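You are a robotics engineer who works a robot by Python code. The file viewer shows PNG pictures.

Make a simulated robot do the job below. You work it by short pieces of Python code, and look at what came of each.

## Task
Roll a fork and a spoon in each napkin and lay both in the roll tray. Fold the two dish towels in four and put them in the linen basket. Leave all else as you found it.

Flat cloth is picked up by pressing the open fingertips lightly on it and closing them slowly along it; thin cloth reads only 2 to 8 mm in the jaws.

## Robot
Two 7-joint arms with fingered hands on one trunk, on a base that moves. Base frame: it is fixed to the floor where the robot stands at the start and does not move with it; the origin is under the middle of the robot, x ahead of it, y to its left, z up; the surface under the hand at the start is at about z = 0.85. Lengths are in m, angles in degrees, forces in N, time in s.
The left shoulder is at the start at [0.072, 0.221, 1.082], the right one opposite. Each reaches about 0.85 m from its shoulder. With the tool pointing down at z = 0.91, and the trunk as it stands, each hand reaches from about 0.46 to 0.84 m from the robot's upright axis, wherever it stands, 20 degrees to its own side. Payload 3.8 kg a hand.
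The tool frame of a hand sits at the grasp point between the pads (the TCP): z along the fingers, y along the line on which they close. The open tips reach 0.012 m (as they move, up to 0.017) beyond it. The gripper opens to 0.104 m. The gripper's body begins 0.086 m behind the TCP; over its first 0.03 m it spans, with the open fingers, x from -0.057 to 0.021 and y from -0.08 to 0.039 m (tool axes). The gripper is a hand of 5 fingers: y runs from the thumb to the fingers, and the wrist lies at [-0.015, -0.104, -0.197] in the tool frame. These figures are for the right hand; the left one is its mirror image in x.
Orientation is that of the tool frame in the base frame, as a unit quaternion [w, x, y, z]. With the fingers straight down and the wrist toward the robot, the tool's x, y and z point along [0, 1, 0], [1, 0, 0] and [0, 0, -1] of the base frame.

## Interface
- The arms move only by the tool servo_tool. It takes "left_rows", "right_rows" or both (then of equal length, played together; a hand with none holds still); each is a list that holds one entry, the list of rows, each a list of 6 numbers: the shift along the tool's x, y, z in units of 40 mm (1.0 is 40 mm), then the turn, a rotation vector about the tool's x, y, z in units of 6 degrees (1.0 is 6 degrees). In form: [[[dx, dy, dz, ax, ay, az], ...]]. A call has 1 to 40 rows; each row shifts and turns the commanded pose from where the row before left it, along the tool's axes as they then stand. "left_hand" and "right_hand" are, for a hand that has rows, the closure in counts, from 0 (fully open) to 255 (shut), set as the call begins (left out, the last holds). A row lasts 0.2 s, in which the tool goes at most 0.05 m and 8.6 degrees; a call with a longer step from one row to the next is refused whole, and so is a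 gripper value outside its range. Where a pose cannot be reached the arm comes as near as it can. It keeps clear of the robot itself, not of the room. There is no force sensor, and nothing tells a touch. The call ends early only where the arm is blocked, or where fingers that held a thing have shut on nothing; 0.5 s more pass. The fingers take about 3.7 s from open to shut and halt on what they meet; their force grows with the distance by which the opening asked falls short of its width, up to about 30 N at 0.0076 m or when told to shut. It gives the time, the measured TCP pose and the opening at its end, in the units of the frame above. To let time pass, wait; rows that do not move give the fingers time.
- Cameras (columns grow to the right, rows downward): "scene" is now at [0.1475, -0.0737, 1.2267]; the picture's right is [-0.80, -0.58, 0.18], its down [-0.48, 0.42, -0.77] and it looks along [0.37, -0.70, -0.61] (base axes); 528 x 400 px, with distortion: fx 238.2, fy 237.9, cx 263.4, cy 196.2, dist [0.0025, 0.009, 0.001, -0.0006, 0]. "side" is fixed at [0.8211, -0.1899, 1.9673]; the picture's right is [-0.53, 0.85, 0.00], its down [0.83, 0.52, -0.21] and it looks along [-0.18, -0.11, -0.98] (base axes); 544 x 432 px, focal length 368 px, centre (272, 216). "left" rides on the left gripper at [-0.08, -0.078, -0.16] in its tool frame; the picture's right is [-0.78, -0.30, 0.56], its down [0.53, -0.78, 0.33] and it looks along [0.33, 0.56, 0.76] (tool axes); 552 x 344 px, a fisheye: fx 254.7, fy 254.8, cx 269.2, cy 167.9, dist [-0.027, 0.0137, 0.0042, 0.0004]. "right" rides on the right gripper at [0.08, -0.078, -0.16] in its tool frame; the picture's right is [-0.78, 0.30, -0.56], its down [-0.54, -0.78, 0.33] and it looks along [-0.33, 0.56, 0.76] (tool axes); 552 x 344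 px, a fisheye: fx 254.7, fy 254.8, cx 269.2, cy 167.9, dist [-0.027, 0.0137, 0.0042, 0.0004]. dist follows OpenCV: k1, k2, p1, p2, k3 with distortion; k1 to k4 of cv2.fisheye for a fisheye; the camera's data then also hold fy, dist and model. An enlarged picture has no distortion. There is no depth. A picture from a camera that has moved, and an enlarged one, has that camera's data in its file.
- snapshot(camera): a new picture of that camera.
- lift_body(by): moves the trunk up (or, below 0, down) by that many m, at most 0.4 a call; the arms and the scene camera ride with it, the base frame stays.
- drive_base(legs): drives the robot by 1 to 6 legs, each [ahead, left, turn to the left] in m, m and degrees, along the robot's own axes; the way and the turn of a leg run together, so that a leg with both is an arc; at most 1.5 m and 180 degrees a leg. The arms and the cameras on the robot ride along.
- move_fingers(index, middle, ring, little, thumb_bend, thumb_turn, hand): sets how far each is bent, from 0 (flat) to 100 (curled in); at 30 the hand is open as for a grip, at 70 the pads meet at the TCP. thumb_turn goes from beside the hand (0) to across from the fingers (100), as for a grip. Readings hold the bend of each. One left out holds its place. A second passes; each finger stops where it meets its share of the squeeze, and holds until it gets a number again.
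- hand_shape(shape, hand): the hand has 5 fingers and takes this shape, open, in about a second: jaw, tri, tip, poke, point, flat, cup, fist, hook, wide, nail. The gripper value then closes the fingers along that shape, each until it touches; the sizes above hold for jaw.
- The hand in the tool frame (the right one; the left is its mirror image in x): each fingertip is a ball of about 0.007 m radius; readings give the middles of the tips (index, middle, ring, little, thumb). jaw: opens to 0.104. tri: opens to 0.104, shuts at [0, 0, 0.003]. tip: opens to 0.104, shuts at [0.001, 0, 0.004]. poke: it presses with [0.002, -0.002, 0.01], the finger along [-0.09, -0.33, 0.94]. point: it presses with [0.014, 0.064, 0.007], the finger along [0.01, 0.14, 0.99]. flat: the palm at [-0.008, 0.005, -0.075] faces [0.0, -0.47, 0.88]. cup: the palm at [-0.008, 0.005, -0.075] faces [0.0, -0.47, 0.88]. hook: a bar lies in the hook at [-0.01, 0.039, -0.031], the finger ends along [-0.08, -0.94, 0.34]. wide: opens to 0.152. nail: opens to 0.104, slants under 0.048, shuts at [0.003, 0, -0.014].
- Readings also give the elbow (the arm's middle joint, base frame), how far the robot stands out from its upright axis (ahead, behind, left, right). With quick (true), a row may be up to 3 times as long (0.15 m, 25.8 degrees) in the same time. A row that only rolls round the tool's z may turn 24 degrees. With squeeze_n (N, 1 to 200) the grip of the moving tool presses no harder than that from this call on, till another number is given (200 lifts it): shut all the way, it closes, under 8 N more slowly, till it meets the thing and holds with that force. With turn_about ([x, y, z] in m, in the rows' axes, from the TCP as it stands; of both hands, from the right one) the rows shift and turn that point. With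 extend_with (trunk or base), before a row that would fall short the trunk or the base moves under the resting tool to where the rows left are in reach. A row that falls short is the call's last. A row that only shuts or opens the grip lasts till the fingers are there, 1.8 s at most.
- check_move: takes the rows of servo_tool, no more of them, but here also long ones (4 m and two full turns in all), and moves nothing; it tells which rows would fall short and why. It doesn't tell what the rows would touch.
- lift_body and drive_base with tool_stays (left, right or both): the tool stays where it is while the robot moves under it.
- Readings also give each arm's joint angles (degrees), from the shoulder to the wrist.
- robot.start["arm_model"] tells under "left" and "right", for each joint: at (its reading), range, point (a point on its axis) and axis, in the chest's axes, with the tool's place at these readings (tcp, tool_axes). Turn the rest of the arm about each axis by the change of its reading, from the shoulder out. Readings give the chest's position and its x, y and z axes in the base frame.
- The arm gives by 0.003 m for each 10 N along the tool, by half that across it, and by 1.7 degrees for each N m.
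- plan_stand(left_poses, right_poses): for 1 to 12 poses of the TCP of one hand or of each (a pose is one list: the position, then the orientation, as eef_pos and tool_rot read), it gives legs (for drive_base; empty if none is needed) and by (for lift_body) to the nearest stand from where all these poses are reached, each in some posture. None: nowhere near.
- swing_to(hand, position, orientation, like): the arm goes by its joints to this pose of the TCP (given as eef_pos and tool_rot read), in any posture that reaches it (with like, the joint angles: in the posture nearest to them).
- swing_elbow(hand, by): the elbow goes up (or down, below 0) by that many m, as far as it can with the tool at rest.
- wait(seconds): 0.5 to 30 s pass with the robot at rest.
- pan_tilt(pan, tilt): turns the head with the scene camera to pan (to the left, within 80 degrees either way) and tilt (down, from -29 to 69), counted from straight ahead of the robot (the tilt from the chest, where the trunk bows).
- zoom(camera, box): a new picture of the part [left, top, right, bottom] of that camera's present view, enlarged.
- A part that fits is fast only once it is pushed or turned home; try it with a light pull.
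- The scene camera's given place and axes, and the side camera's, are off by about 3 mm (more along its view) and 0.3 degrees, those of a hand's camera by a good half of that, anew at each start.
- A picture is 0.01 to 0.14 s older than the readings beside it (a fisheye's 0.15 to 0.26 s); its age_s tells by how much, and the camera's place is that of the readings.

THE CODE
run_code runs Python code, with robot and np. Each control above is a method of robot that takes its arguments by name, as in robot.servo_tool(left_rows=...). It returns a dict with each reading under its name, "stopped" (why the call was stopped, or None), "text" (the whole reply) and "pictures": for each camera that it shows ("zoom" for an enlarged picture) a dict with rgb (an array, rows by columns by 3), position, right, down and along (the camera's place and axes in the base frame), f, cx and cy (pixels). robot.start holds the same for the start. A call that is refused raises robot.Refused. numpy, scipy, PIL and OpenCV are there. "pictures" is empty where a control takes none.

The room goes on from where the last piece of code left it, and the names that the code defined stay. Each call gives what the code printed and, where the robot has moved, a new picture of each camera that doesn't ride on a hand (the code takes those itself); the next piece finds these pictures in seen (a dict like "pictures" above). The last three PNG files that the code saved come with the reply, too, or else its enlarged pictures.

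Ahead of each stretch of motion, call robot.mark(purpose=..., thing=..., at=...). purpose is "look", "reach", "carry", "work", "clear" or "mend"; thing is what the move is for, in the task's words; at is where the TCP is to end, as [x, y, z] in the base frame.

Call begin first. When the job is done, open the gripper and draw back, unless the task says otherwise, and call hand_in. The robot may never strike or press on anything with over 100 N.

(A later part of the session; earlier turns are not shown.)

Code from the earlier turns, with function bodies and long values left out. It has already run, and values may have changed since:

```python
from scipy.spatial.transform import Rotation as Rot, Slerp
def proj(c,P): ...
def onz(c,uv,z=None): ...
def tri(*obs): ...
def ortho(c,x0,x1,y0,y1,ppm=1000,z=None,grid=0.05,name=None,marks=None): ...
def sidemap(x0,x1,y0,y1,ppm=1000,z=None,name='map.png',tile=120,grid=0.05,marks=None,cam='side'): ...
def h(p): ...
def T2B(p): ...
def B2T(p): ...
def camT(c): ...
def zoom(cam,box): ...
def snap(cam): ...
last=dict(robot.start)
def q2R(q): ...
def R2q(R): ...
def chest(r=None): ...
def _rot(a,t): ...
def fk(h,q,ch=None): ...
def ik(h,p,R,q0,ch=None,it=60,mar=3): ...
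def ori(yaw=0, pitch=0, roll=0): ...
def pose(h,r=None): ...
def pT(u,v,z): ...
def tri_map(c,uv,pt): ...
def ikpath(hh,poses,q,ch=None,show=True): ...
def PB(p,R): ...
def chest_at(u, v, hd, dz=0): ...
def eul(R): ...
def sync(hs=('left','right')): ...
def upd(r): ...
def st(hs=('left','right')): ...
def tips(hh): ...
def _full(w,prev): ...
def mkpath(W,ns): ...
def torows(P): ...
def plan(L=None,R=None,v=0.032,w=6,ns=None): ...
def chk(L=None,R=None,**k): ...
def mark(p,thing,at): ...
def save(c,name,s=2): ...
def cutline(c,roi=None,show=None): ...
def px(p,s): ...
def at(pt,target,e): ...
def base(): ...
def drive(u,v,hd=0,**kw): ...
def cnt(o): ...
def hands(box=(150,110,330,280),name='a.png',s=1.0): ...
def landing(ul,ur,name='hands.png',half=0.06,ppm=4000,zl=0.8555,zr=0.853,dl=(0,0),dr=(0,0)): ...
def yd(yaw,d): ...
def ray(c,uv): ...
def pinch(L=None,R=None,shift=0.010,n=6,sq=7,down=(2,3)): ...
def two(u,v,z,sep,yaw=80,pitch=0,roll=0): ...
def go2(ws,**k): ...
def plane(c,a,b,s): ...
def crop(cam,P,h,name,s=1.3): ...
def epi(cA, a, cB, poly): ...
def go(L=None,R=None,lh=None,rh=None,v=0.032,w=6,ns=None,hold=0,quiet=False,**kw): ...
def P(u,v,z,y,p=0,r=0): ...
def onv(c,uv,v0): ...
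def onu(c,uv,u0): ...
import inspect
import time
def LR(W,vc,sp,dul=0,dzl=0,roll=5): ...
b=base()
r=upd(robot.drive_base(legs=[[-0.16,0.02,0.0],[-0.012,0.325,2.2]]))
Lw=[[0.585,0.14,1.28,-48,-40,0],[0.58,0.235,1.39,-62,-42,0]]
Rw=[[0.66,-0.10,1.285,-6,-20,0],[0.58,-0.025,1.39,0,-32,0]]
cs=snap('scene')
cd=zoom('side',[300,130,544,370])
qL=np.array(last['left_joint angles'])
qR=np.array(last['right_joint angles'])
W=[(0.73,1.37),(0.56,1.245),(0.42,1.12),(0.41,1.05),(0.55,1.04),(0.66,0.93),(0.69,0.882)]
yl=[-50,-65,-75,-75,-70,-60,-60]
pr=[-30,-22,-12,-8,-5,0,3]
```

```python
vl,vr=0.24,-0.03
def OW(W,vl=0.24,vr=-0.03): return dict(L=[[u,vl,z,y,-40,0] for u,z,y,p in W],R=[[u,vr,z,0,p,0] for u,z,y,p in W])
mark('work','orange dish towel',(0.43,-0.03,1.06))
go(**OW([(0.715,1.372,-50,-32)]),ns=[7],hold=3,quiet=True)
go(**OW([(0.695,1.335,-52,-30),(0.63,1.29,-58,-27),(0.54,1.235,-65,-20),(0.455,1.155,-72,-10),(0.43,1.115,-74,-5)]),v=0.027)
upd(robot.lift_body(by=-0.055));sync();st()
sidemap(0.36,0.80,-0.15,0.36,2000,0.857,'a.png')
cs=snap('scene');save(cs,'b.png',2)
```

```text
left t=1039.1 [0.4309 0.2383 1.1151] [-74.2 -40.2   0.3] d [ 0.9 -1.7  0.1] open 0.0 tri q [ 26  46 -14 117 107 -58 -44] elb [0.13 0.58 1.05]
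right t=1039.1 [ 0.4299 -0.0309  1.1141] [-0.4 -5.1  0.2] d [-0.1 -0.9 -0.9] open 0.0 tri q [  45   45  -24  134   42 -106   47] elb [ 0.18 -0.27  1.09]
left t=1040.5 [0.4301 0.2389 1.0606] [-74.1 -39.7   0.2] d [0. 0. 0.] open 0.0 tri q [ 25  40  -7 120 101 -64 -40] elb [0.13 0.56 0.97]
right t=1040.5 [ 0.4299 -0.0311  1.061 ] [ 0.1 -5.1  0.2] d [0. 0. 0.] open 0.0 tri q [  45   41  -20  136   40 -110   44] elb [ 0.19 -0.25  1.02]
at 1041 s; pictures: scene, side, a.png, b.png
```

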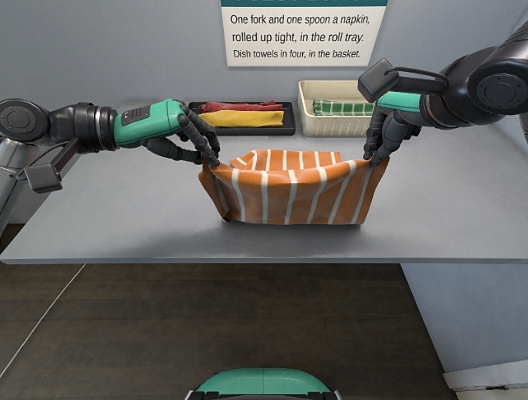

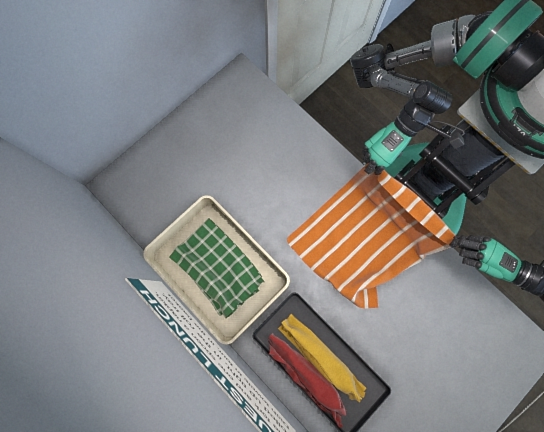

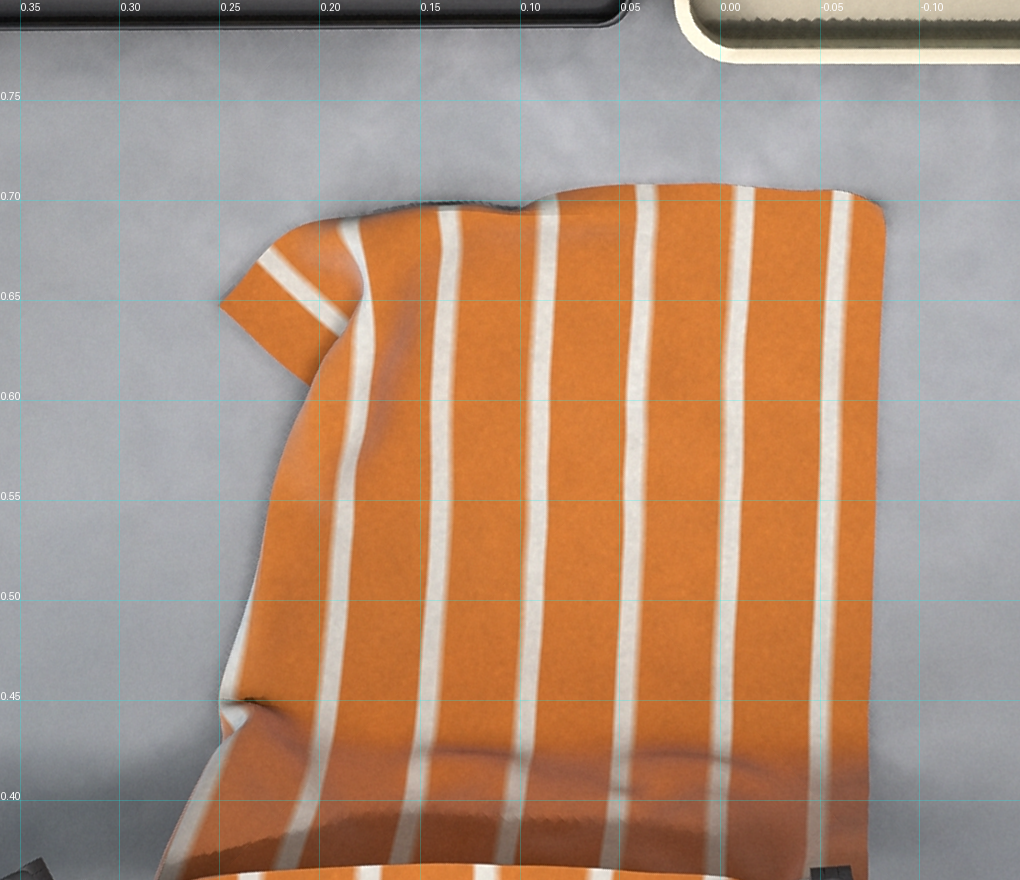

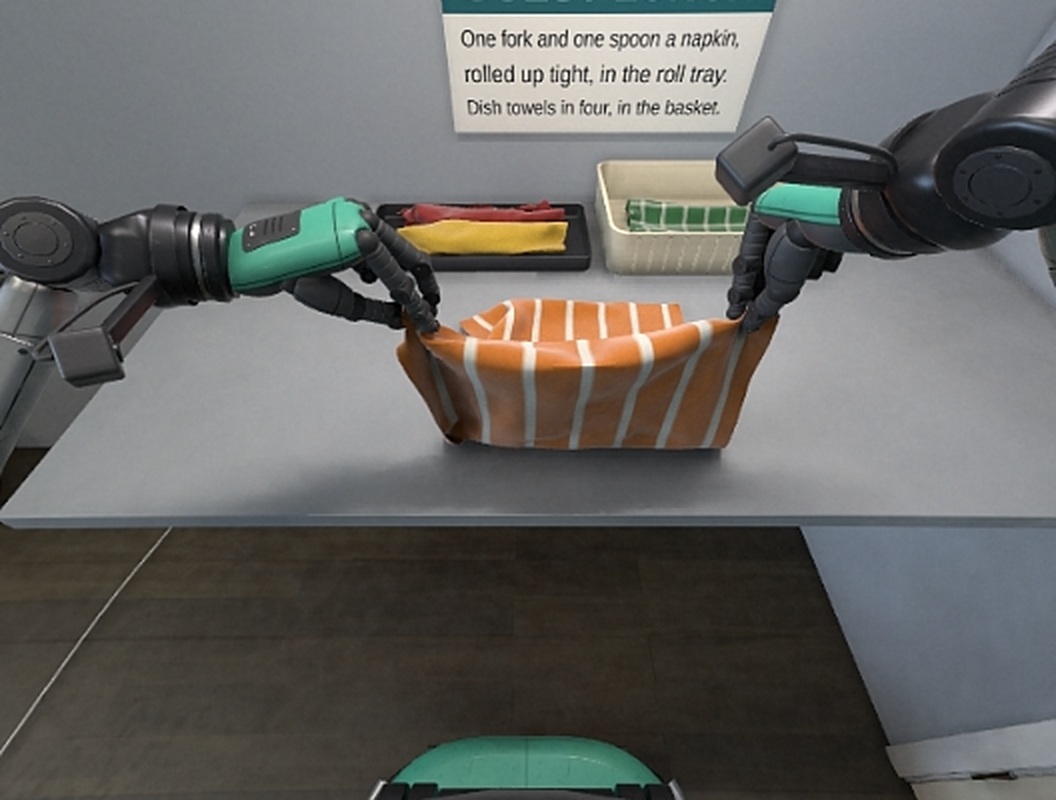

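```python
def rolled(yaw,th,pitch=-60):
    R_=Rot.from_euler('z',yaw+90,degrees=True).as_matrix()@Rot.from_euler('y',-th,degrees=True).as_matrix()@ori(-90,pitch,0)
    return R_
for th in (0,30,50,70,85): print(th,eul(rolled(-90,th)).round(0),rolled(-90,th).round(2).T)
qL=np.array(last['left_joint angles']);qR=np.array(last['right_joint angles'])
ch=chest_at(0.12,0.154,0,0)
o=ikpath('left',[([0.57,0.245,1.2],rolled(-85,35)),([0.66,0.245,1.38],rolled(-92,70)),([0.715,0.245,1.37],rolled(-92,70)),([0.63,0.245,1.29],rolled(-95,70)),([0.56,0.245,1.2],rolled(-95,70))],qL,ch)
o=ikpath('right',[P(0.57,-0.04,1.2,0,-15),P(0.66,-0.04,1.38,0,-35),P(0.715,-0.04,1.37,0,-33),P(0.63,-0.04,1.29,0,-28),P(0.57,-0.04,1.2,0,-18)],qR,ch)
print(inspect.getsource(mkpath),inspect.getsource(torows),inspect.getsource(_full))
```

```text
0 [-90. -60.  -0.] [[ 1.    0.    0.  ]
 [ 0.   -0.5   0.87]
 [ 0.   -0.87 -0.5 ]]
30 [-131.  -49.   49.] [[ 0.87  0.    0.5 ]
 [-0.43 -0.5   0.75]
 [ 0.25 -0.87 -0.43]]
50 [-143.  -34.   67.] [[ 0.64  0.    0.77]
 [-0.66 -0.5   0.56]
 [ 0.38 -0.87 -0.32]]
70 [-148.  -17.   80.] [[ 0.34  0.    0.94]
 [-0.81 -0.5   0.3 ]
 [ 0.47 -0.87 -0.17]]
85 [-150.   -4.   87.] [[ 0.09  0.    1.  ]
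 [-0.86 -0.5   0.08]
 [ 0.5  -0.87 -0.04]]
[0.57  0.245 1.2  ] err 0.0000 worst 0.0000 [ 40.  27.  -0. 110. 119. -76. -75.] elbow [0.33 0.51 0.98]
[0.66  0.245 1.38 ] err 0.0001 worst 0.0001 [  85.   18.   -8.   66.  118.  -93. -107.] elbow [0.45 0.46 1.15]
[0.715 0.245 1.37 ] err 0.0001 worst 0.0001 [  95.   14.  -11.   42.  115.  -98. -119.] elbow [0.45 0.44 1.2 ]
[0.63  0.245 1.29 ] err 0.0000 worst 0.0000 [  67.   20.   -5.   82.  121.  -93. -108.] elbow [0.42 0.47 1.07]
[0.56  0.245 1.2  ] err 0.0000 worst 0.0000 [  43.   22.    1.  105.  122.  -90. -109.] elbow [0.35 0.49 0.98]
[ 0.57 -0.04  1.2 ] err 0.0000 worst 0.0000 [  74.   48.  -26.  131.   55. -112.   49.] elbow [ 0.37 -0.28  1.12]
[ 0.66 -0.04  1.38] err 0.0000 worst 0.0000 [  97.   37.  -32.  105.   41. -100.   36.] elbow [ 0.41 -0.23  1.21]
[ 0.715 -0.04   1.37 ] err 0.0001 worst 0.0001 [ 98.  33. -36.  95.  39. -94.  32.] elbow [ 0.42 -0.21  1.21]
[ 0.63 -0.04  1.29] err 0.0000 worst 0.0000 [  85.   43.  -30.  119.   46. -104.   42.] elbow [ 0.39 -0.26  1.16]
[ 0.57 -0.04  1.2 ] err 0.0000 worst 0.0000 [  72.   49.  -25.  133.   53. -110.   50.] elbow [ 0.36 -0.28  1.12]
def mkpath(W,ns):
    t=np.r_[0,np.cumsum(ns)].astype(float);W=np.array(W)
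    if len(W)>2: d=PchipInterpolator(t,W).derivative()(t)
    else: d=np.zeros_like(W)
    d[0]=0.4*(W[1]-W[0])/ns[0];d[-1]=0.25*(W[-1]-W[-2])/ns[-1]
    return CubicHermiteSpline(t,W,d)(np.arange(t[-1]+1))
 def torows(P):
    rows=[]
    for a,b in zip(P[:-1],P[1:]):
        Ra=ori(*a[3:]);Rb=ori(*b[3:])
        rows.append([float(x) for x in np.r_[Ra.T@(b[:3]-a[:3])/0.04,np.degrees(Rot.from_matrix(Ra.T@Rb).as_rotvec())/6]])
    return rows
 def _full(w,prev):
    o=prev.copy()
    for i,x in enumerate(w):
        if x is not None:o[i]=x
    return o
at 1041 s; pictures: none, as the robot has not moved
```

```python
E=lambda y,t,p=-60: [float(x) for x in eul(rolled(y,t,p))]
mark('mend','orange dish towel',(0.70,-0.04,1.39))
go(L=[[0.46,0.242,1.15,*E(-80,15,-48)],[0.50,0.245,1.23,*E(-88,40,-56)]],R=[[0.46,-0.034,1.15,0,-12,0],[0.50,-0.036,1.23,0,-22,0]],quiet=True)
drive(0.118,0.154,0)
go(L=[[0.675,0.245,1.32,*E(-95,60)],[0.70,0.245,1.385,*E(-99,72)]],R=[[0.675,-0.038,1.32,0,-29,0],[0.70,-0.038,1.385,0,-34,0]],v=0.025,hold=3)
time.sleep(1.5)
cs=snap('scene');save(cs,'a.png',2)
cd=zoom('side',[260,170,500,370]);save(cd,'b.png',1.8)
hands((130,110,420,344),'c.png')
```

```text
base [0.119 0.158 0.1  ]
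left t=1045.4 [0.63   0.2476 1.2286] [-131.8  -40.    56.5] d [0. 0. 0.] open 0.0 tri q [ 56  24  -6  92 116 -82 -81] elb [0.38 0.49 1.03]
right t=1045.4 [ 0.6312 -0.0335  1.2281] [ -0.1 -21.7  -0.1] d [0. 0. 0.] open 0.0 tri q [  80   45  -33  121   47 -102   45] elb [ 0.38 -0.26  1.14]
left t=1047.8 [0.6988 0.2443 1.3856] [-157.6  -15.6   80.8] d [-1.2 -0.7  0.6] open 0.0 tri q [ 105   11  -10   24  114 -108 -127] elb [0.44 0.42 1.25]
right t=1047.8 [ 0.6983 -0.0379  1.3855] [  0.1 -34.   -0.1] d [-1.7  0.1  0.5] open 0.0 tri q [100  33 -36  95  40 -95  32] elb [ 0.41 -0.21  1.22]
at 1051 s; pictures: scene, side, a.png, b.png, c.png
```

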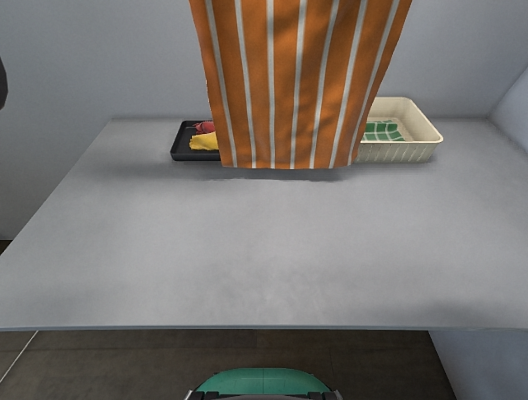

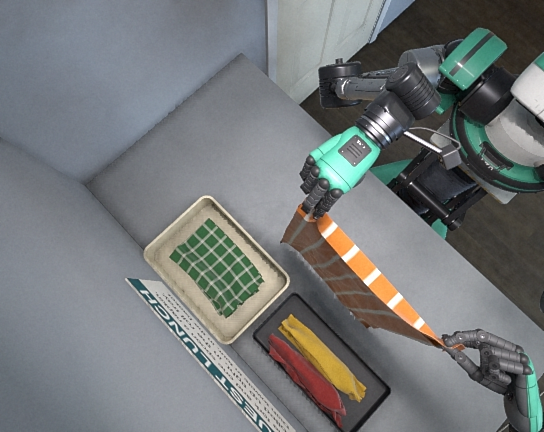

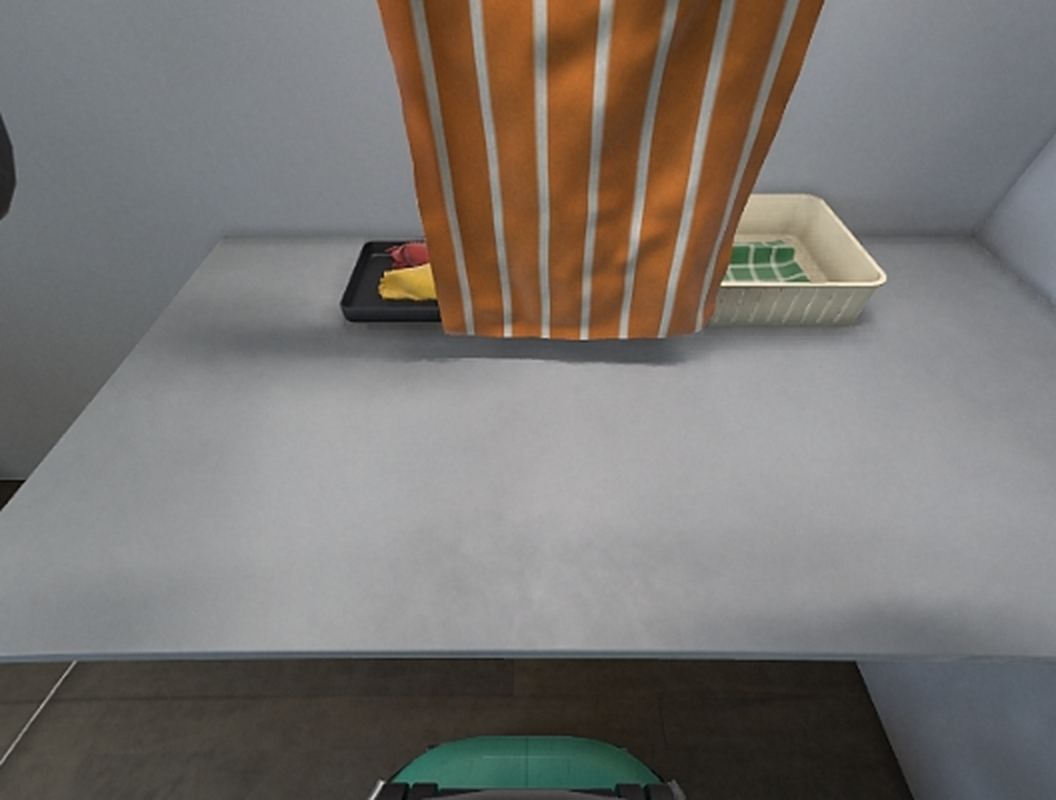

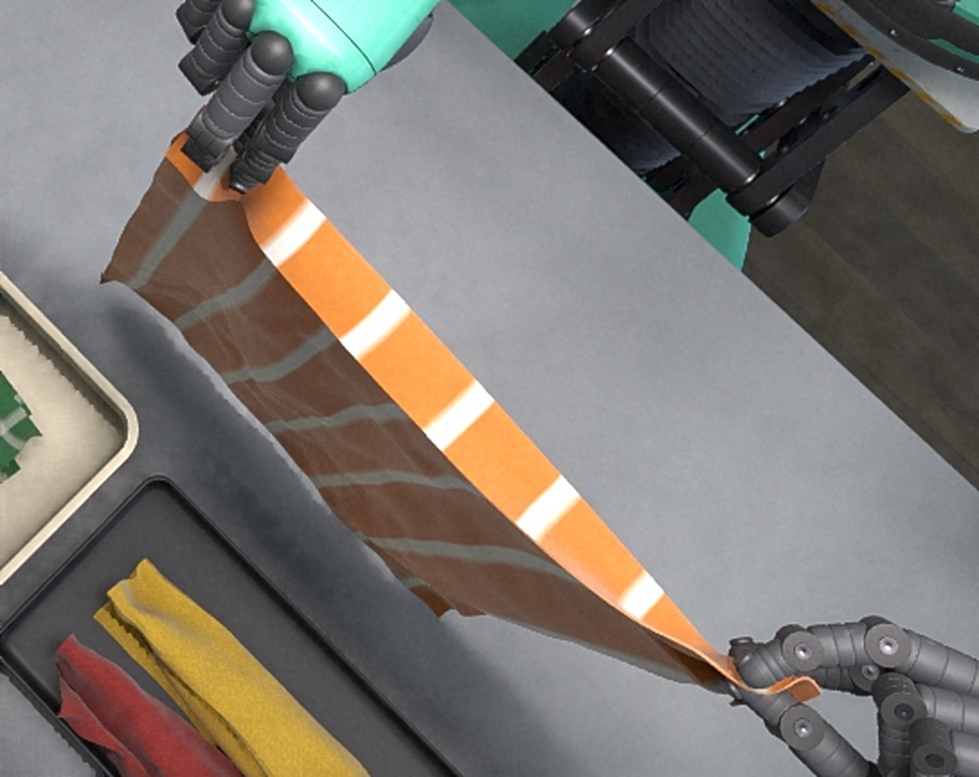

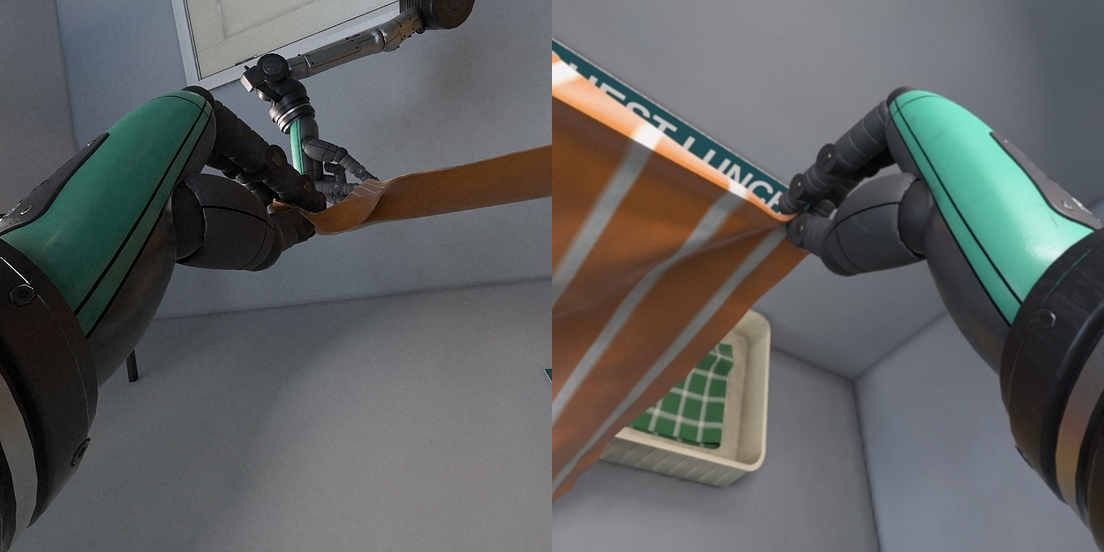

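```python
mark('work','orange dish towel',(0.42,-0.037,1.075))
vl,vr=0.244,-0.037
go(L=[[0.69,vl,1.345,*E(-99,72)],[0.635,vl,1.31,*E(-99,72)],[0.57,vl,1.265,*E(-98,70)],[0.558,vl,1.205,*E(-96,68)]],
   R=[[0.69,vr,1.345,0,-32,0],[0.635,vr,1.31,0,-30,0],[0.57,vr,1.265,0,-27,0],[0.558,vr,1.205,0,-21,0]],v=0.025)
drive(0.008,0.158,0)
go(L=[[0.43,vl,1.14,*E(-92,55)],[0.43,vl,1.085,*E(-88,45)]],R=[[0.43,vr,1.14,0,-14,0],[0.43,vr,1.085,0,-10,0]],v=0.025)
sidemap(0.36,0.80,-0.15,0.36,2000,0.857,'a.png')
cs=snap('scene');save(cs,'b.png',2)
```

```text
left t=1053.6 [0.5563 0.2442 1.2057] [-154.3  -18.8   78.5] d [-1.7  0.2  0.7] open 0.0 tri q [  45   20    1  104  122  -92 -106] elb [0.35 0.48 0.98]
right t=1053.6 [ 0.5568 -0.0372  1.2049] [ -0.1 -21.2   0. ] d [-1.2 -0.2 -0.1] open 0.0 tri q [  79   58  -32  136   58 -102   56] elb [ 0.33 -0.31  1.15]
base [ 0.011  0.155 -0.1  ]
left t=1055.5 [0.4496 0.2429 1.2048] [-154.4  -18.8   78.4] d [0. 0. 0.] open 0.0 tri q [  45   20    1  104  122  -92 -106] elb [0.25 0.48 0.98]
right t=1055.5 [ 0.4496 -0.0376  1.2047] [ -0.2 -21.1  -0. ] d [0. 0. 0.] open 0.0 tri q [  79   58  -32  136   58 -103   56] elb [ 0.22 -0.31  1.15]
left t=1057.3 [0.4287 0.244  1.0854] [-139.   -37.7   63.6] d [-1.3 -0.   0.4] open 0.0 tri q [ 21  21   4 113 117 -85 -98] elb [0.15 0.48 0.92]
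right t=1057.3 [ 0.4289 -0.037   1.0851] [  0.2 -10.2  -0. ] d [-1.1 -0.   0.1] open 0.0 tri q [ 62  66 -35 143  56 -95  61] elb [ 0.18 -0.33  1.12]
at 1058 s; pictures: scene, side, a.png, b.png
```

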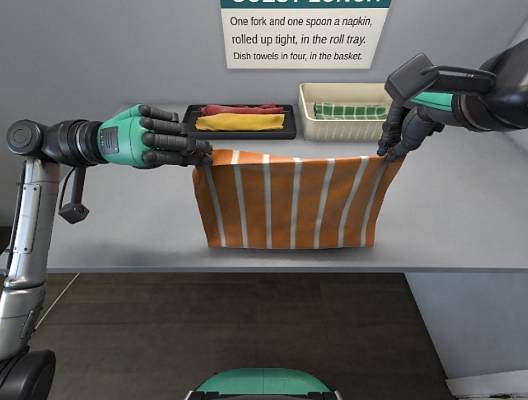

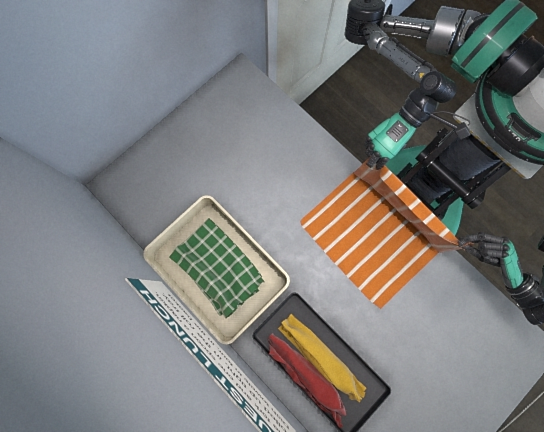

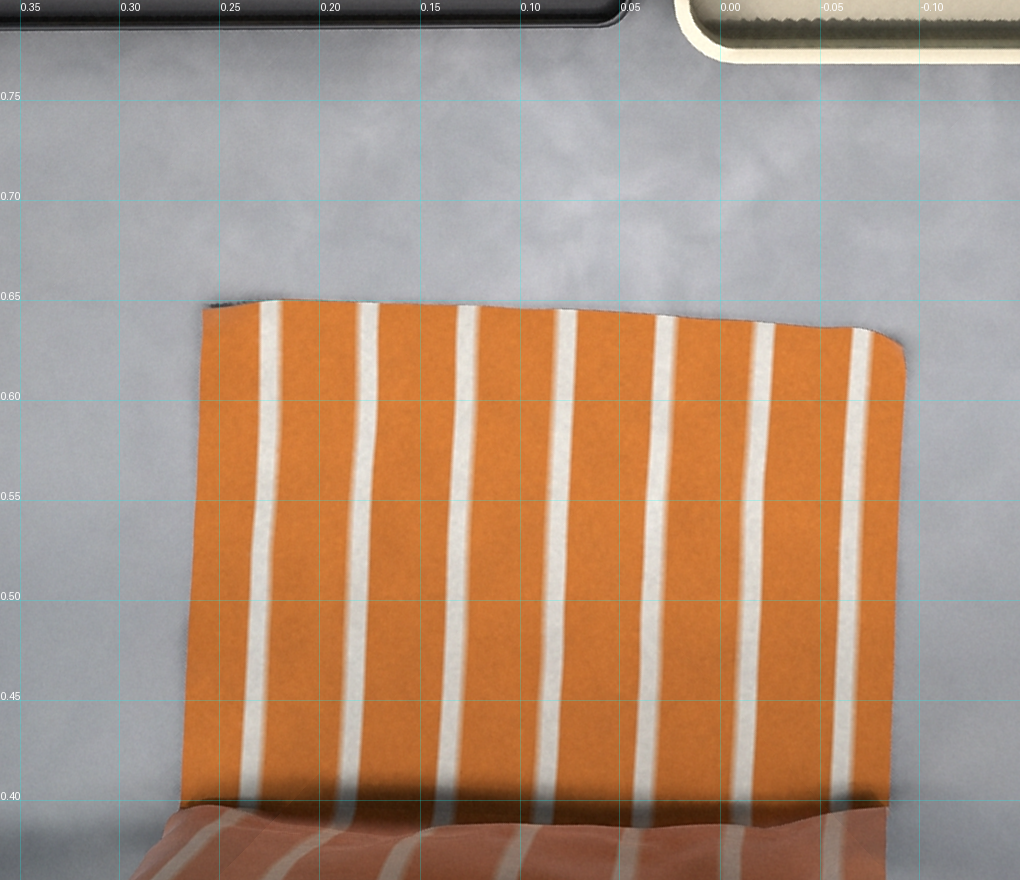

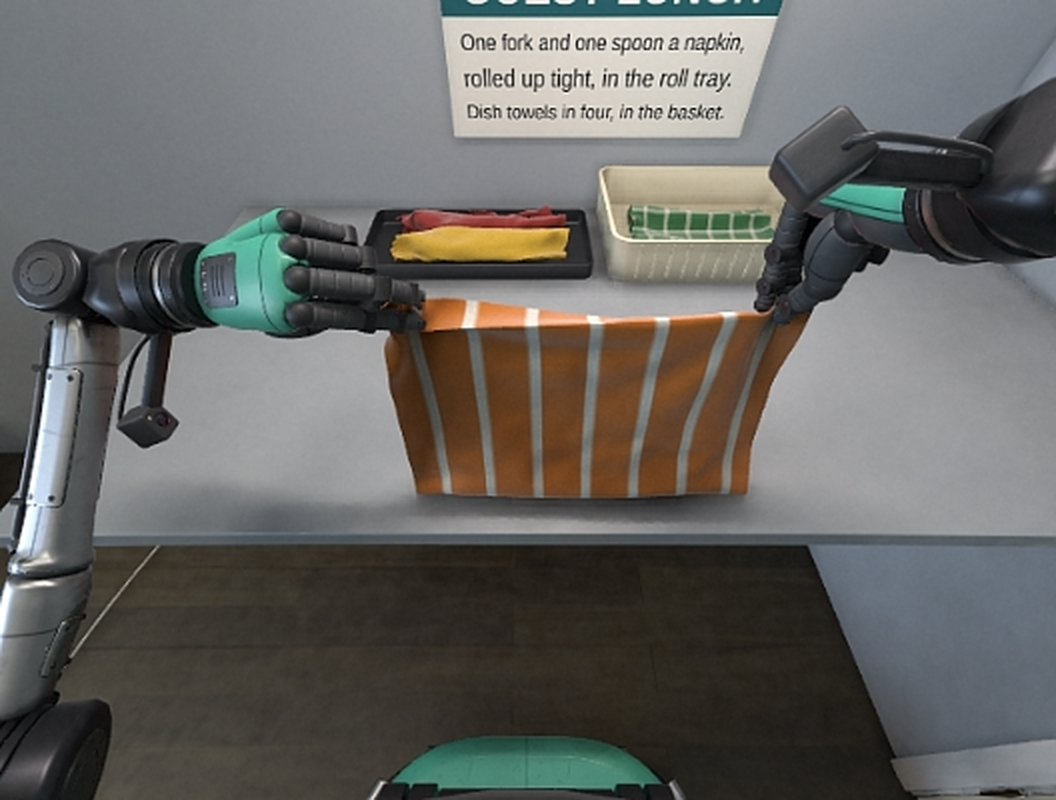

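```python
Lw=[[0.49,0.238,1.06,*E(-88,32,-55)],[0.56,0.232,1.005,*E(-88,16,-48)],[0.607,0.228,0.925,-88,-41,0]]
Rw=[[0.48,-0.043,1.06,-1,-8,0],[0.547,-0.049,1.005,-2,-3,0],[0.592,-0.053,0.925,-2,2,0]]
ikpath('left',[P(*w) for w in Lw]+[P(0.63,0.226,0.884,-85,-40)],np.array(last['left_joint angles']))
chk(L=Lw,R=Rw,v=0.024)
```

```text
[0.49  0.238 1.06 ] err 0.0001 worst 0.0001 [ 30.  22.  -2. 100. 112. -82. -90.] elbow [0.19 0.48 0.94]
[0.56  0.232 1.005] err 0.0000 worst 0.0000 [ 42.  21. -11.  79. 107. -83. -84.] elbow [0.24 0.47 0.97]
[0.607 0.228 0.925] err 0.0001 worst 0.0001 [ 55.  15. -19.  48. 102. -86. -86.] elbow [0.29 0.44 1.01]
[0.63  0.226 0.884] err 0.0001 worst 0.0001 [ 61.  11. -19.  30. 100. -84. -96.] elbow [0.3  0.42 1.03]
rows 11
every row is in reach
left fingertips at the last pose, as now bent (base frame): [[0.631, 0.08, 0.924], [0.651, 0.075, 0.924], [0.676, 0.122, 0.973], [0.689, 0.123, 0.976], [0.643, 0.083, 0.92]]
right fingertips at the last pose, as now bent (base frame): [[0.565, -0.18, 0.923], [0.562, -0.198, 0.922], [0.554, -0.212, 0.992], [0.55, -0.224, 0.997], [0.553, -0.188, 0.923]]
at 1058 s; pictures: scene, side
```

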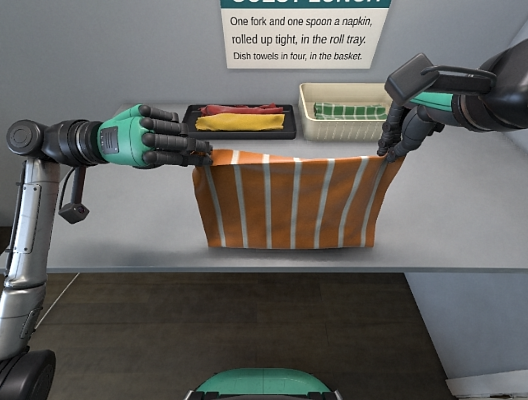

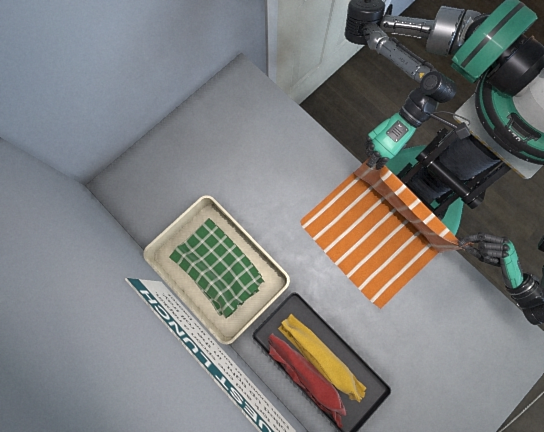

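```python
mark('work','orange dish towel',(0.605,-0.055,0.875))
go(L=Lw,R=Rw,v=0.024)
sidemap(0.36,0.72,-0.15,0.36,2000,0.860,'a.png')
zs=zoom('scene',[170,130,400,280]);save(zs,'b.png',2)
hands((130,110,420,344),'c.png')
```

```text
left t=1060.2 [0.606  0.2273 0.925 ] [-88. -41.  -0.] d [-1.  -0.7  0. ] open 0.0 tri q [ 54  15 -18  49 101 -86 -85] elb [0.28 0.44 1.01]
right t=1060.2 [ 0.5912 -0.0532  0.9257] [-1.9  2.  -0. ] d [-0.8 -0.2  0.7] open 0.0 tri q [ 59  46 -51 100  42 -78  44] elb [ 0.24 -0.26  1.06]
at 1060 s; pictures: scene, side, a.png, b.png, c.png
```

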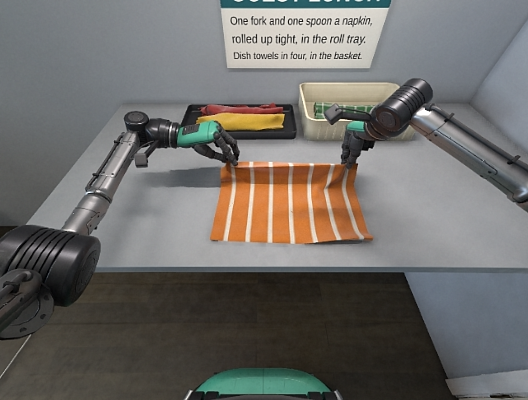

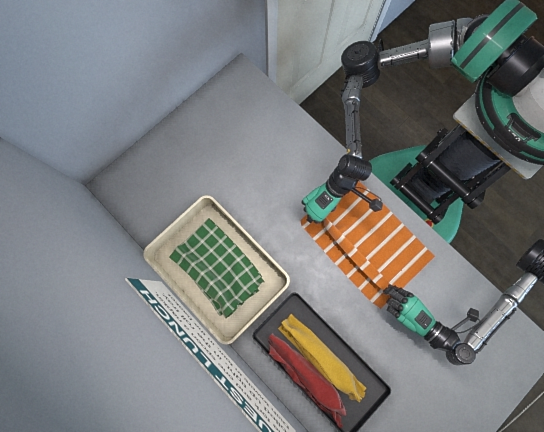

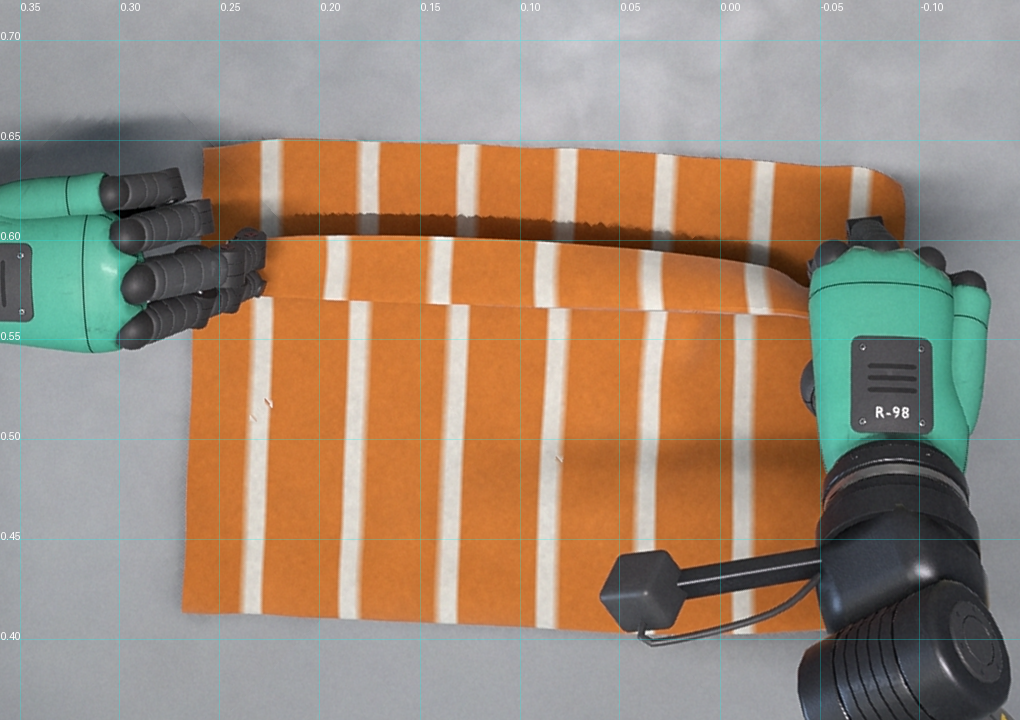

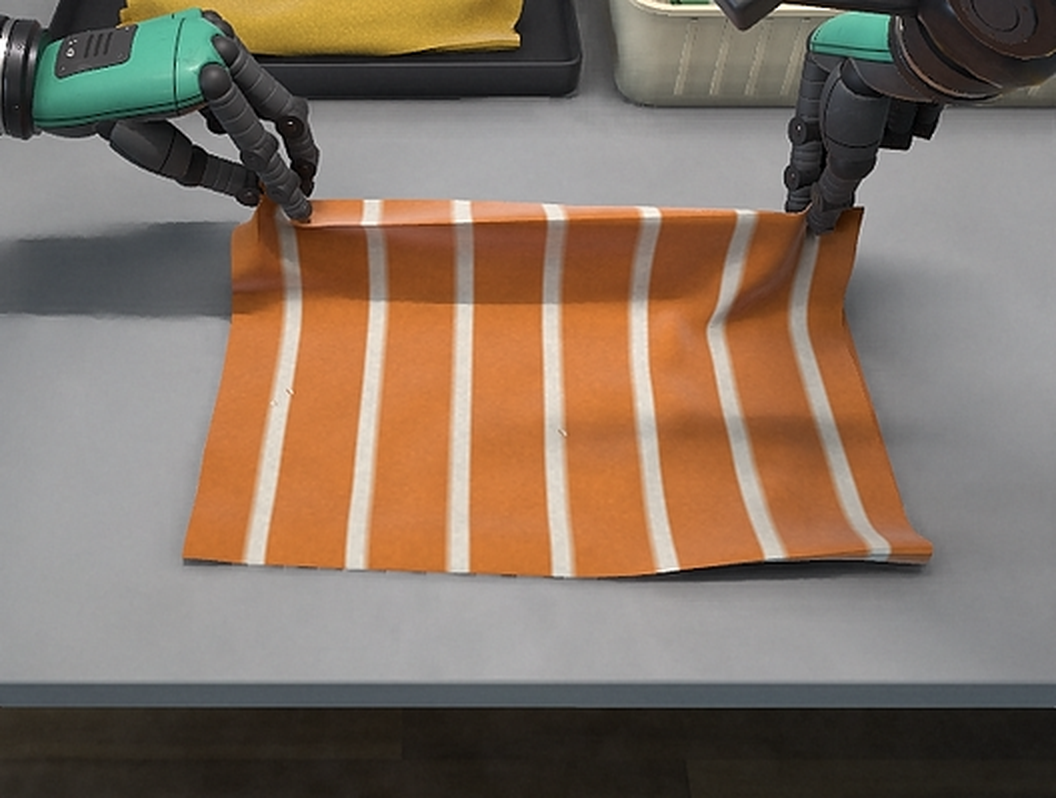

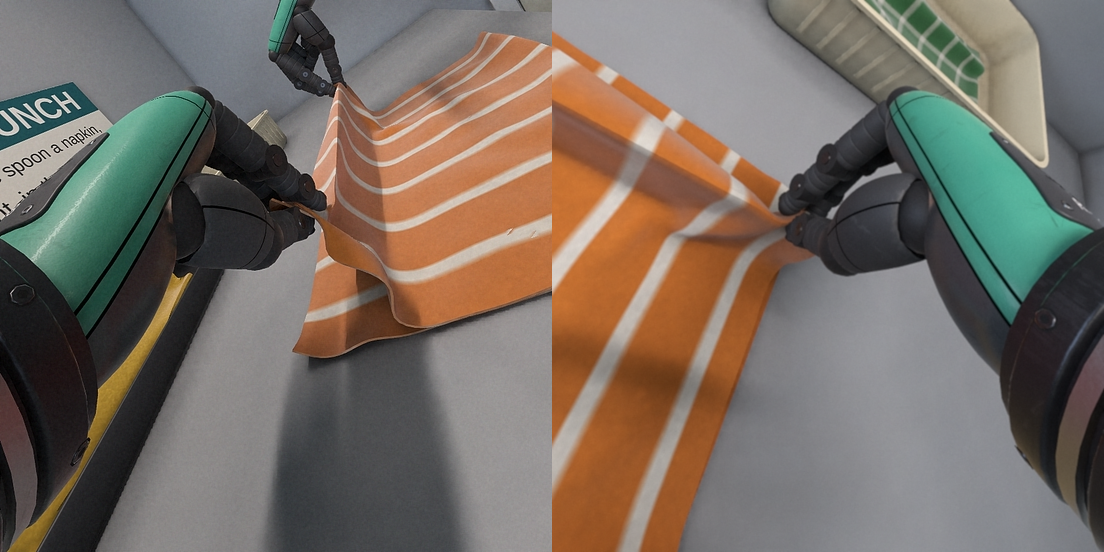

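```python
go(L=[[0.633,0.226,0.90,-80,-40,0],[0.651,0.225,0.884,-76,-39,0]],R=[[0.613,-0.055,0.895,-2,2,0],[0.628,-0.056,0.873,-2,2,0]],ns=[2,2])
mark('clear','orange dish towel',(0.63,-0.07,0.95))
go(L=[[0.651,0.227,0.886]],R=[[0.63,-0.056,0.874]],lh=cnt(0.022),rh=cnt(0.028),ns=[4],quiet=True)
go(L=[[0.645,0.265,0.888,-76,-37,0],[0.61,0.31,0.945,-58,-22,0]],R=[[0.634,-0.058,0.905,0,1,0],[0.635,-0.10,0.96,20,0,0]],ns=[3,4])
sidemap(0.36,0.72,-0.15,0.36,2000,0.860,'a.png')
zs=zoom('scene',[170,130,400,280]);save(zs,'b.png',2)
```

```text
left t=1061.5 [0.6496 0.2247 0.8848] [-76.  -39.2  -0.2] d [-1.4 -0.3  0.8] open 0.0 tri q [ 55  12 -17  41  97 -74 -88] elb [0.29 0.43 1.01]
right t=1061.5 [ 0.6272 -0.0561  0.8742] [-2.  2. -0.] d [-0.8 -0.1  1.2] open 0.0 tri q [ 58  40 -53  88  39 -70  40] elb [ 0.25 -0.24  1.04]
left t=1065.5 [0.6097 0.3095 0.9455] [-57.9 -21.9   0.3] d [-0.3 -0.5  0.5] open 0.0225 tri q [ 43  34 -21  86  82 -65 -44] elb [0.22 0.53 1.  ]
right t=1065.5 [ 0.6338 -0.1004  0.9608] [20.2 -0.2 -0. ] d [-1.2 -0.4  0.8] open 0.0298 tri q [ 64  48 -47  86  63 -68   7] elb [ 0.24 -0.27  1.08]
at 1065 s; pictures: scene, side, a.png, b.png
```

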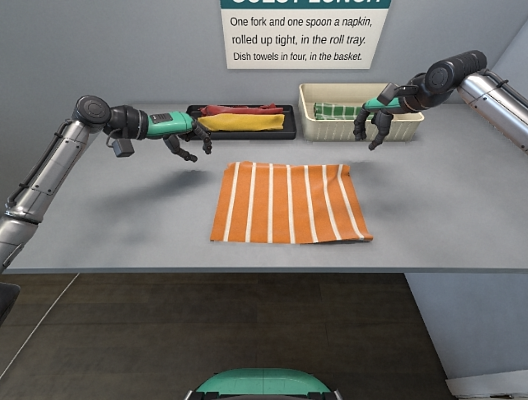

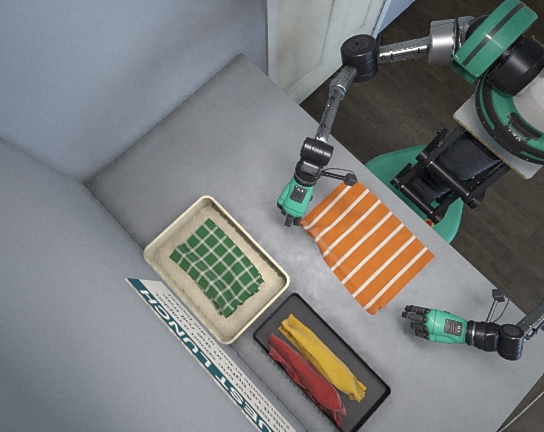

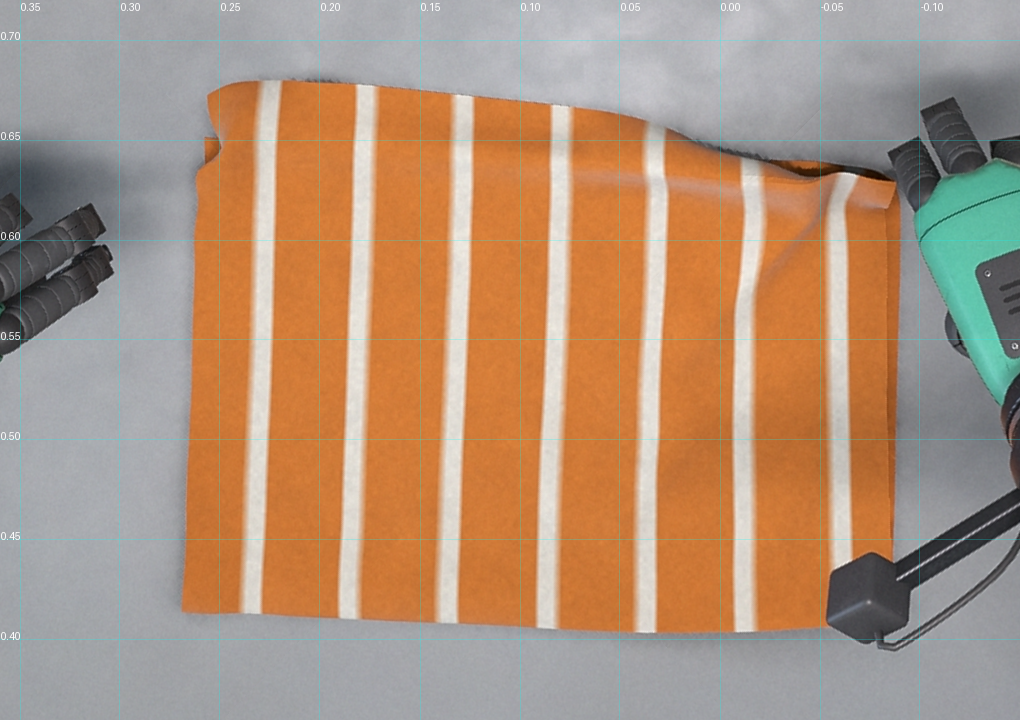

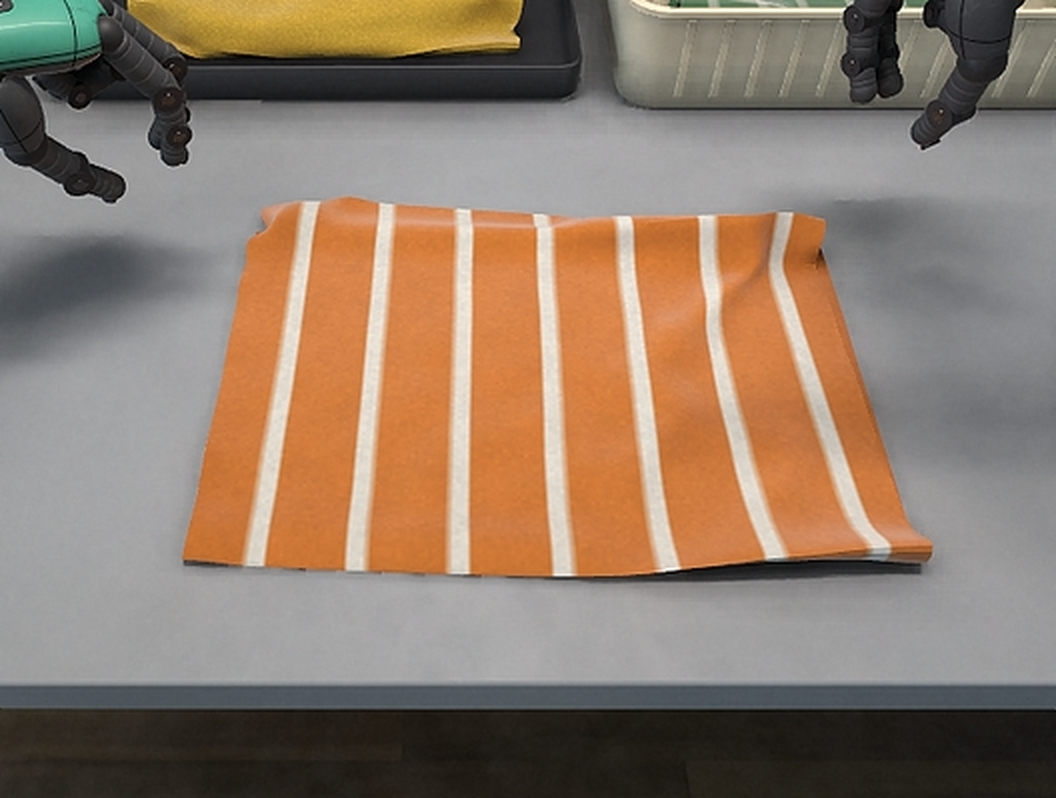

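```python
qL=np.array(last['left_joint angles']);qR=np.array(last['right_joint angles'])
for bu,bv,hd in [(0.03,-0.10,25),(0.02,-0.12,33)]:
    ch=chest_at(bu,bv,hd,0);print(bu,bv,hd)
    ikpath('left',[P(0.5,0.33,0.97,-10,-10),P(0.44,0.2,0.95,45,-3),P(0.43,0.093,0.9,76,-1),P(0.43,0.093,0.865,76,-1),P(0.43,0.093,1.06,76,-8),P(0.53,0.16,1.08,50,-12),P(0.56,0.235,1.08,hd-13,-12)],qL,ch)
    ikpath('right',[P(0.66,-0.03,0.97,50,0),P(0.622,0.088,0.9,101,-1),P(0.622,0.088,0.862,101,-1),P(0.622,0.088,1.06,101,-8),P(0.70,0.075,1.08,75,-12),P(0.645,0.063,1.08,hd+13,-12)],qR,ch)
```

```text
0.03 -0.1 25
[0.5  0.33 0.97] err 0.0000 worst 0.0000 [ 48.  38. -26.  94.  59. -69.  -9.] elbow [0.06 0.35 1.02]
[0.44 0.2  0.95] err 0.0000 worst 0.0001 [  45.   23.  -43.  117.    8. -110.   62.] elbow [0.11 0.28 0.98]
[0.43  0.093 0.9  ] err 0.0000 worst 0.0002 [  89.   13.  -97.  101.   56. -112.  137.] elbow [0.22 0.27 1.14]
[0.43  0.093 0.865] err 0.0000 worst 0.0000 [  86.   12. -100.   99.   53. -109.  138.] elbow [0.22 0.27 1.12]
[0.43  0.093 1.06 ] err 0.0000 worst 0.0000 [ 121.    9. -102.  101.   83. -112.  136.] elbow [0.21 0.24 1.3 ]
[0.53 0.16 1.08] err 0.0000 worst 0.0000 [ 122.   17. -107.   95.   66.  -89.  102.] elbow [0.19 0.28 1.3 ]
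[0.56  0.235 1.08 ] err 0.0001 worst 0.0001 [ 119.   38. -107.   96.   68.  -52.   57.] elbow [0.12 0.36 1.27]
[ 0.66 -0.03  0.97] err 0.0001 worst 0.0001 [ 65.  46. -49.  92.  62. -71.  10.] elbow [ 0.42 -0.38  1.08]
[0.622 0.088 0.9  ] err 0.0001 worst 0.0001 [ 70.  22. -53.  58.  85. -73. -53.] elbow [ 0.43 -0.25  1.07]
[0.622 0.088 0.862] err 0.0001 worst 0.0001 [ 67.  21. -53.  55.  84. -70. -56.] elbow [ 0.43 -0.25  1.06]
[0.622 0.088 1.06 ] err 0.0000 worst 0.0000 [ 81.  24. -46.  62.  91. -83. -45.] elbow [ 0.45 -0.26  1.12]
[0.7   0.075 1.08 ] err 0.0000 worst 0.0000 [ 82.  27. -47.  61.  81. -70. -27.] elbow [ 0.45 -0.27  1.13]
[0.645 0.063 1.08 ] err 0.0000 worst 0.0000 [ 78.  37. -54.  96.  47. -75.  36.] elbow [ 0.45 -0.32  1.12]
0.02 -0.12 33
[0.5  0.33 0.97] err 0.0000 worst 0.0000 [ 59.  26. -33.  79.  59. -69. -17.] elbow [0.06 0.31 1.03]
[0.44 0.2  0.95] err 0.0000 worst 0.0001 [  51.   15.  -47.  107.    9. -104.   58.] elbow [0.08 0.25 0.99]
[0.43  0.093 0.9  ] err 0.0000 worst 0.0001 [  83.    6.  -91.   93.   47. -112.  125.] elbow [0.18 0.24 1.11]
[0.43  0.093 0.865] err 0.0000 worst 0.0000 [  81.    5.  -94.   90.   44. -109.  126.] elbow [0.17 0.24 1.1 ]
[0.43  0.093 1.06 ] err 0.0000 worst 0.0000 [ 116.    2.  -97.   94.   75. -112.  127.] elbow [0.18 0.22 1.27]
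[0.53 0.16 1.08] err 0.0000 worst 0.0000 [ 116.    9. -101.   85.   62.  -86.   95.] elbow [0.16 0.25 1.27]
[0.56  0.235 1.08 ] err 0.0000 worst 0.0000 [ 112.   24. -100.   83.   65.  -57.   57.] elbow [0.11 0.31 1.25]
[ 0.66 -0.03  0.97] err 0.0001 worst 0.0001 [ 61.  56. -45.  96.  64. -69.  13.] elbow [ 0.43 -0.39  1.09]
[0.622 0.088 0.9  ] err 0.0001 worst 0.0001 [ 67.  31. -50.  64.  85. -72. -49.] elbow [ 0.45 -0.27  1.07]
[0.622 0.088 0.862] err 0.0001 worst 0.0001 [ 64.  30. -51.  61.  85. -69. -53.] elbow [ 0.44 -0.26  1.05]
[0.622 0.088 1.06 ] err 0.0000 worst 0.0000 [ 78.  33. -44.  67.  91. -82. -42.] elbow [ 0.46 -0.27  1.12]
[0.7   0.075 1.08 ] err 0.0000 worst 0.0000 [ 79.  37. -44.  66.  80. -70. -24.] elbow [ 0.46 -0.28  1.13]
[0.645 0.063 1.08 ] err 0.0000 worst 0.0000 [ 75.  46. -50.  98.  54. -72.  29.] elbow [ 0.46 -0.33  1.12]
at 1065 s; pictures: none, as the robot has not moved
```

```python
mark('reach','orange dish towel',(0.622,0.088,0.862))
drive(0.028,-0.10,27)
Lw=[[0.455,0.235,0.96,15,-8,0],[0.432,0.135,0.935,58,-2,-3],[0.43,0.093,0.895,76,-0.8,-3]]
Rw=[[0.68,-0.02,0.96,68,-1,0],[0.635,0.055,0.935,90,-1,0],[0.621,0.089,0.895,101,-1,0]]
chk(L=Lw+[[0.43,0.093,0.865],[0.43,0.093,1.05,76,-6,-8]],R=Rw+[[0.621,0.089,0.862],[0.621,0.089,1.05,101,-6,-8]],w=7.5)
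```

```text
base [ 0.028 -0.095 27.4  ]
left t=1068.0 [0.4855 0.3195 0.946 ] [-30.4 -22.    0.2] d [0. 0. 0.] open 0.0225 tri q [ 43  34 -21  86  82 -65 -44] elb [0.04 0.33 1.  ]
right t=1068.0 [ 0.6978 -0.0318  0.9609] [47.9 -0.3  0.2] d [0. 0. 0.] open 0.0298 tri q [ 64  48 -47  85  63 -68   7] elb [ 0.43 -0.36  1.08]
rows 23
every row is in reach
left fingertips at the last pose, as now bent (base frame): [[0.456, 0.004, 1.049], [0.441, 0.012, 1.046], [0.405, -0.005, 1.1], [0.394, -0.001, 1.105], [0.432, -0.025, 1.045]]
right fingertips at the last pose, as now bent (base frame): [[0.618, -0.035, 1.047], [0.634, -0.035, 1.049], [0.641, -0.07, 1.108], [0.652, -0.072, 1.115], [0.624, -0.078, 1.044]]
at 1068 s; pictures: scene, side
```

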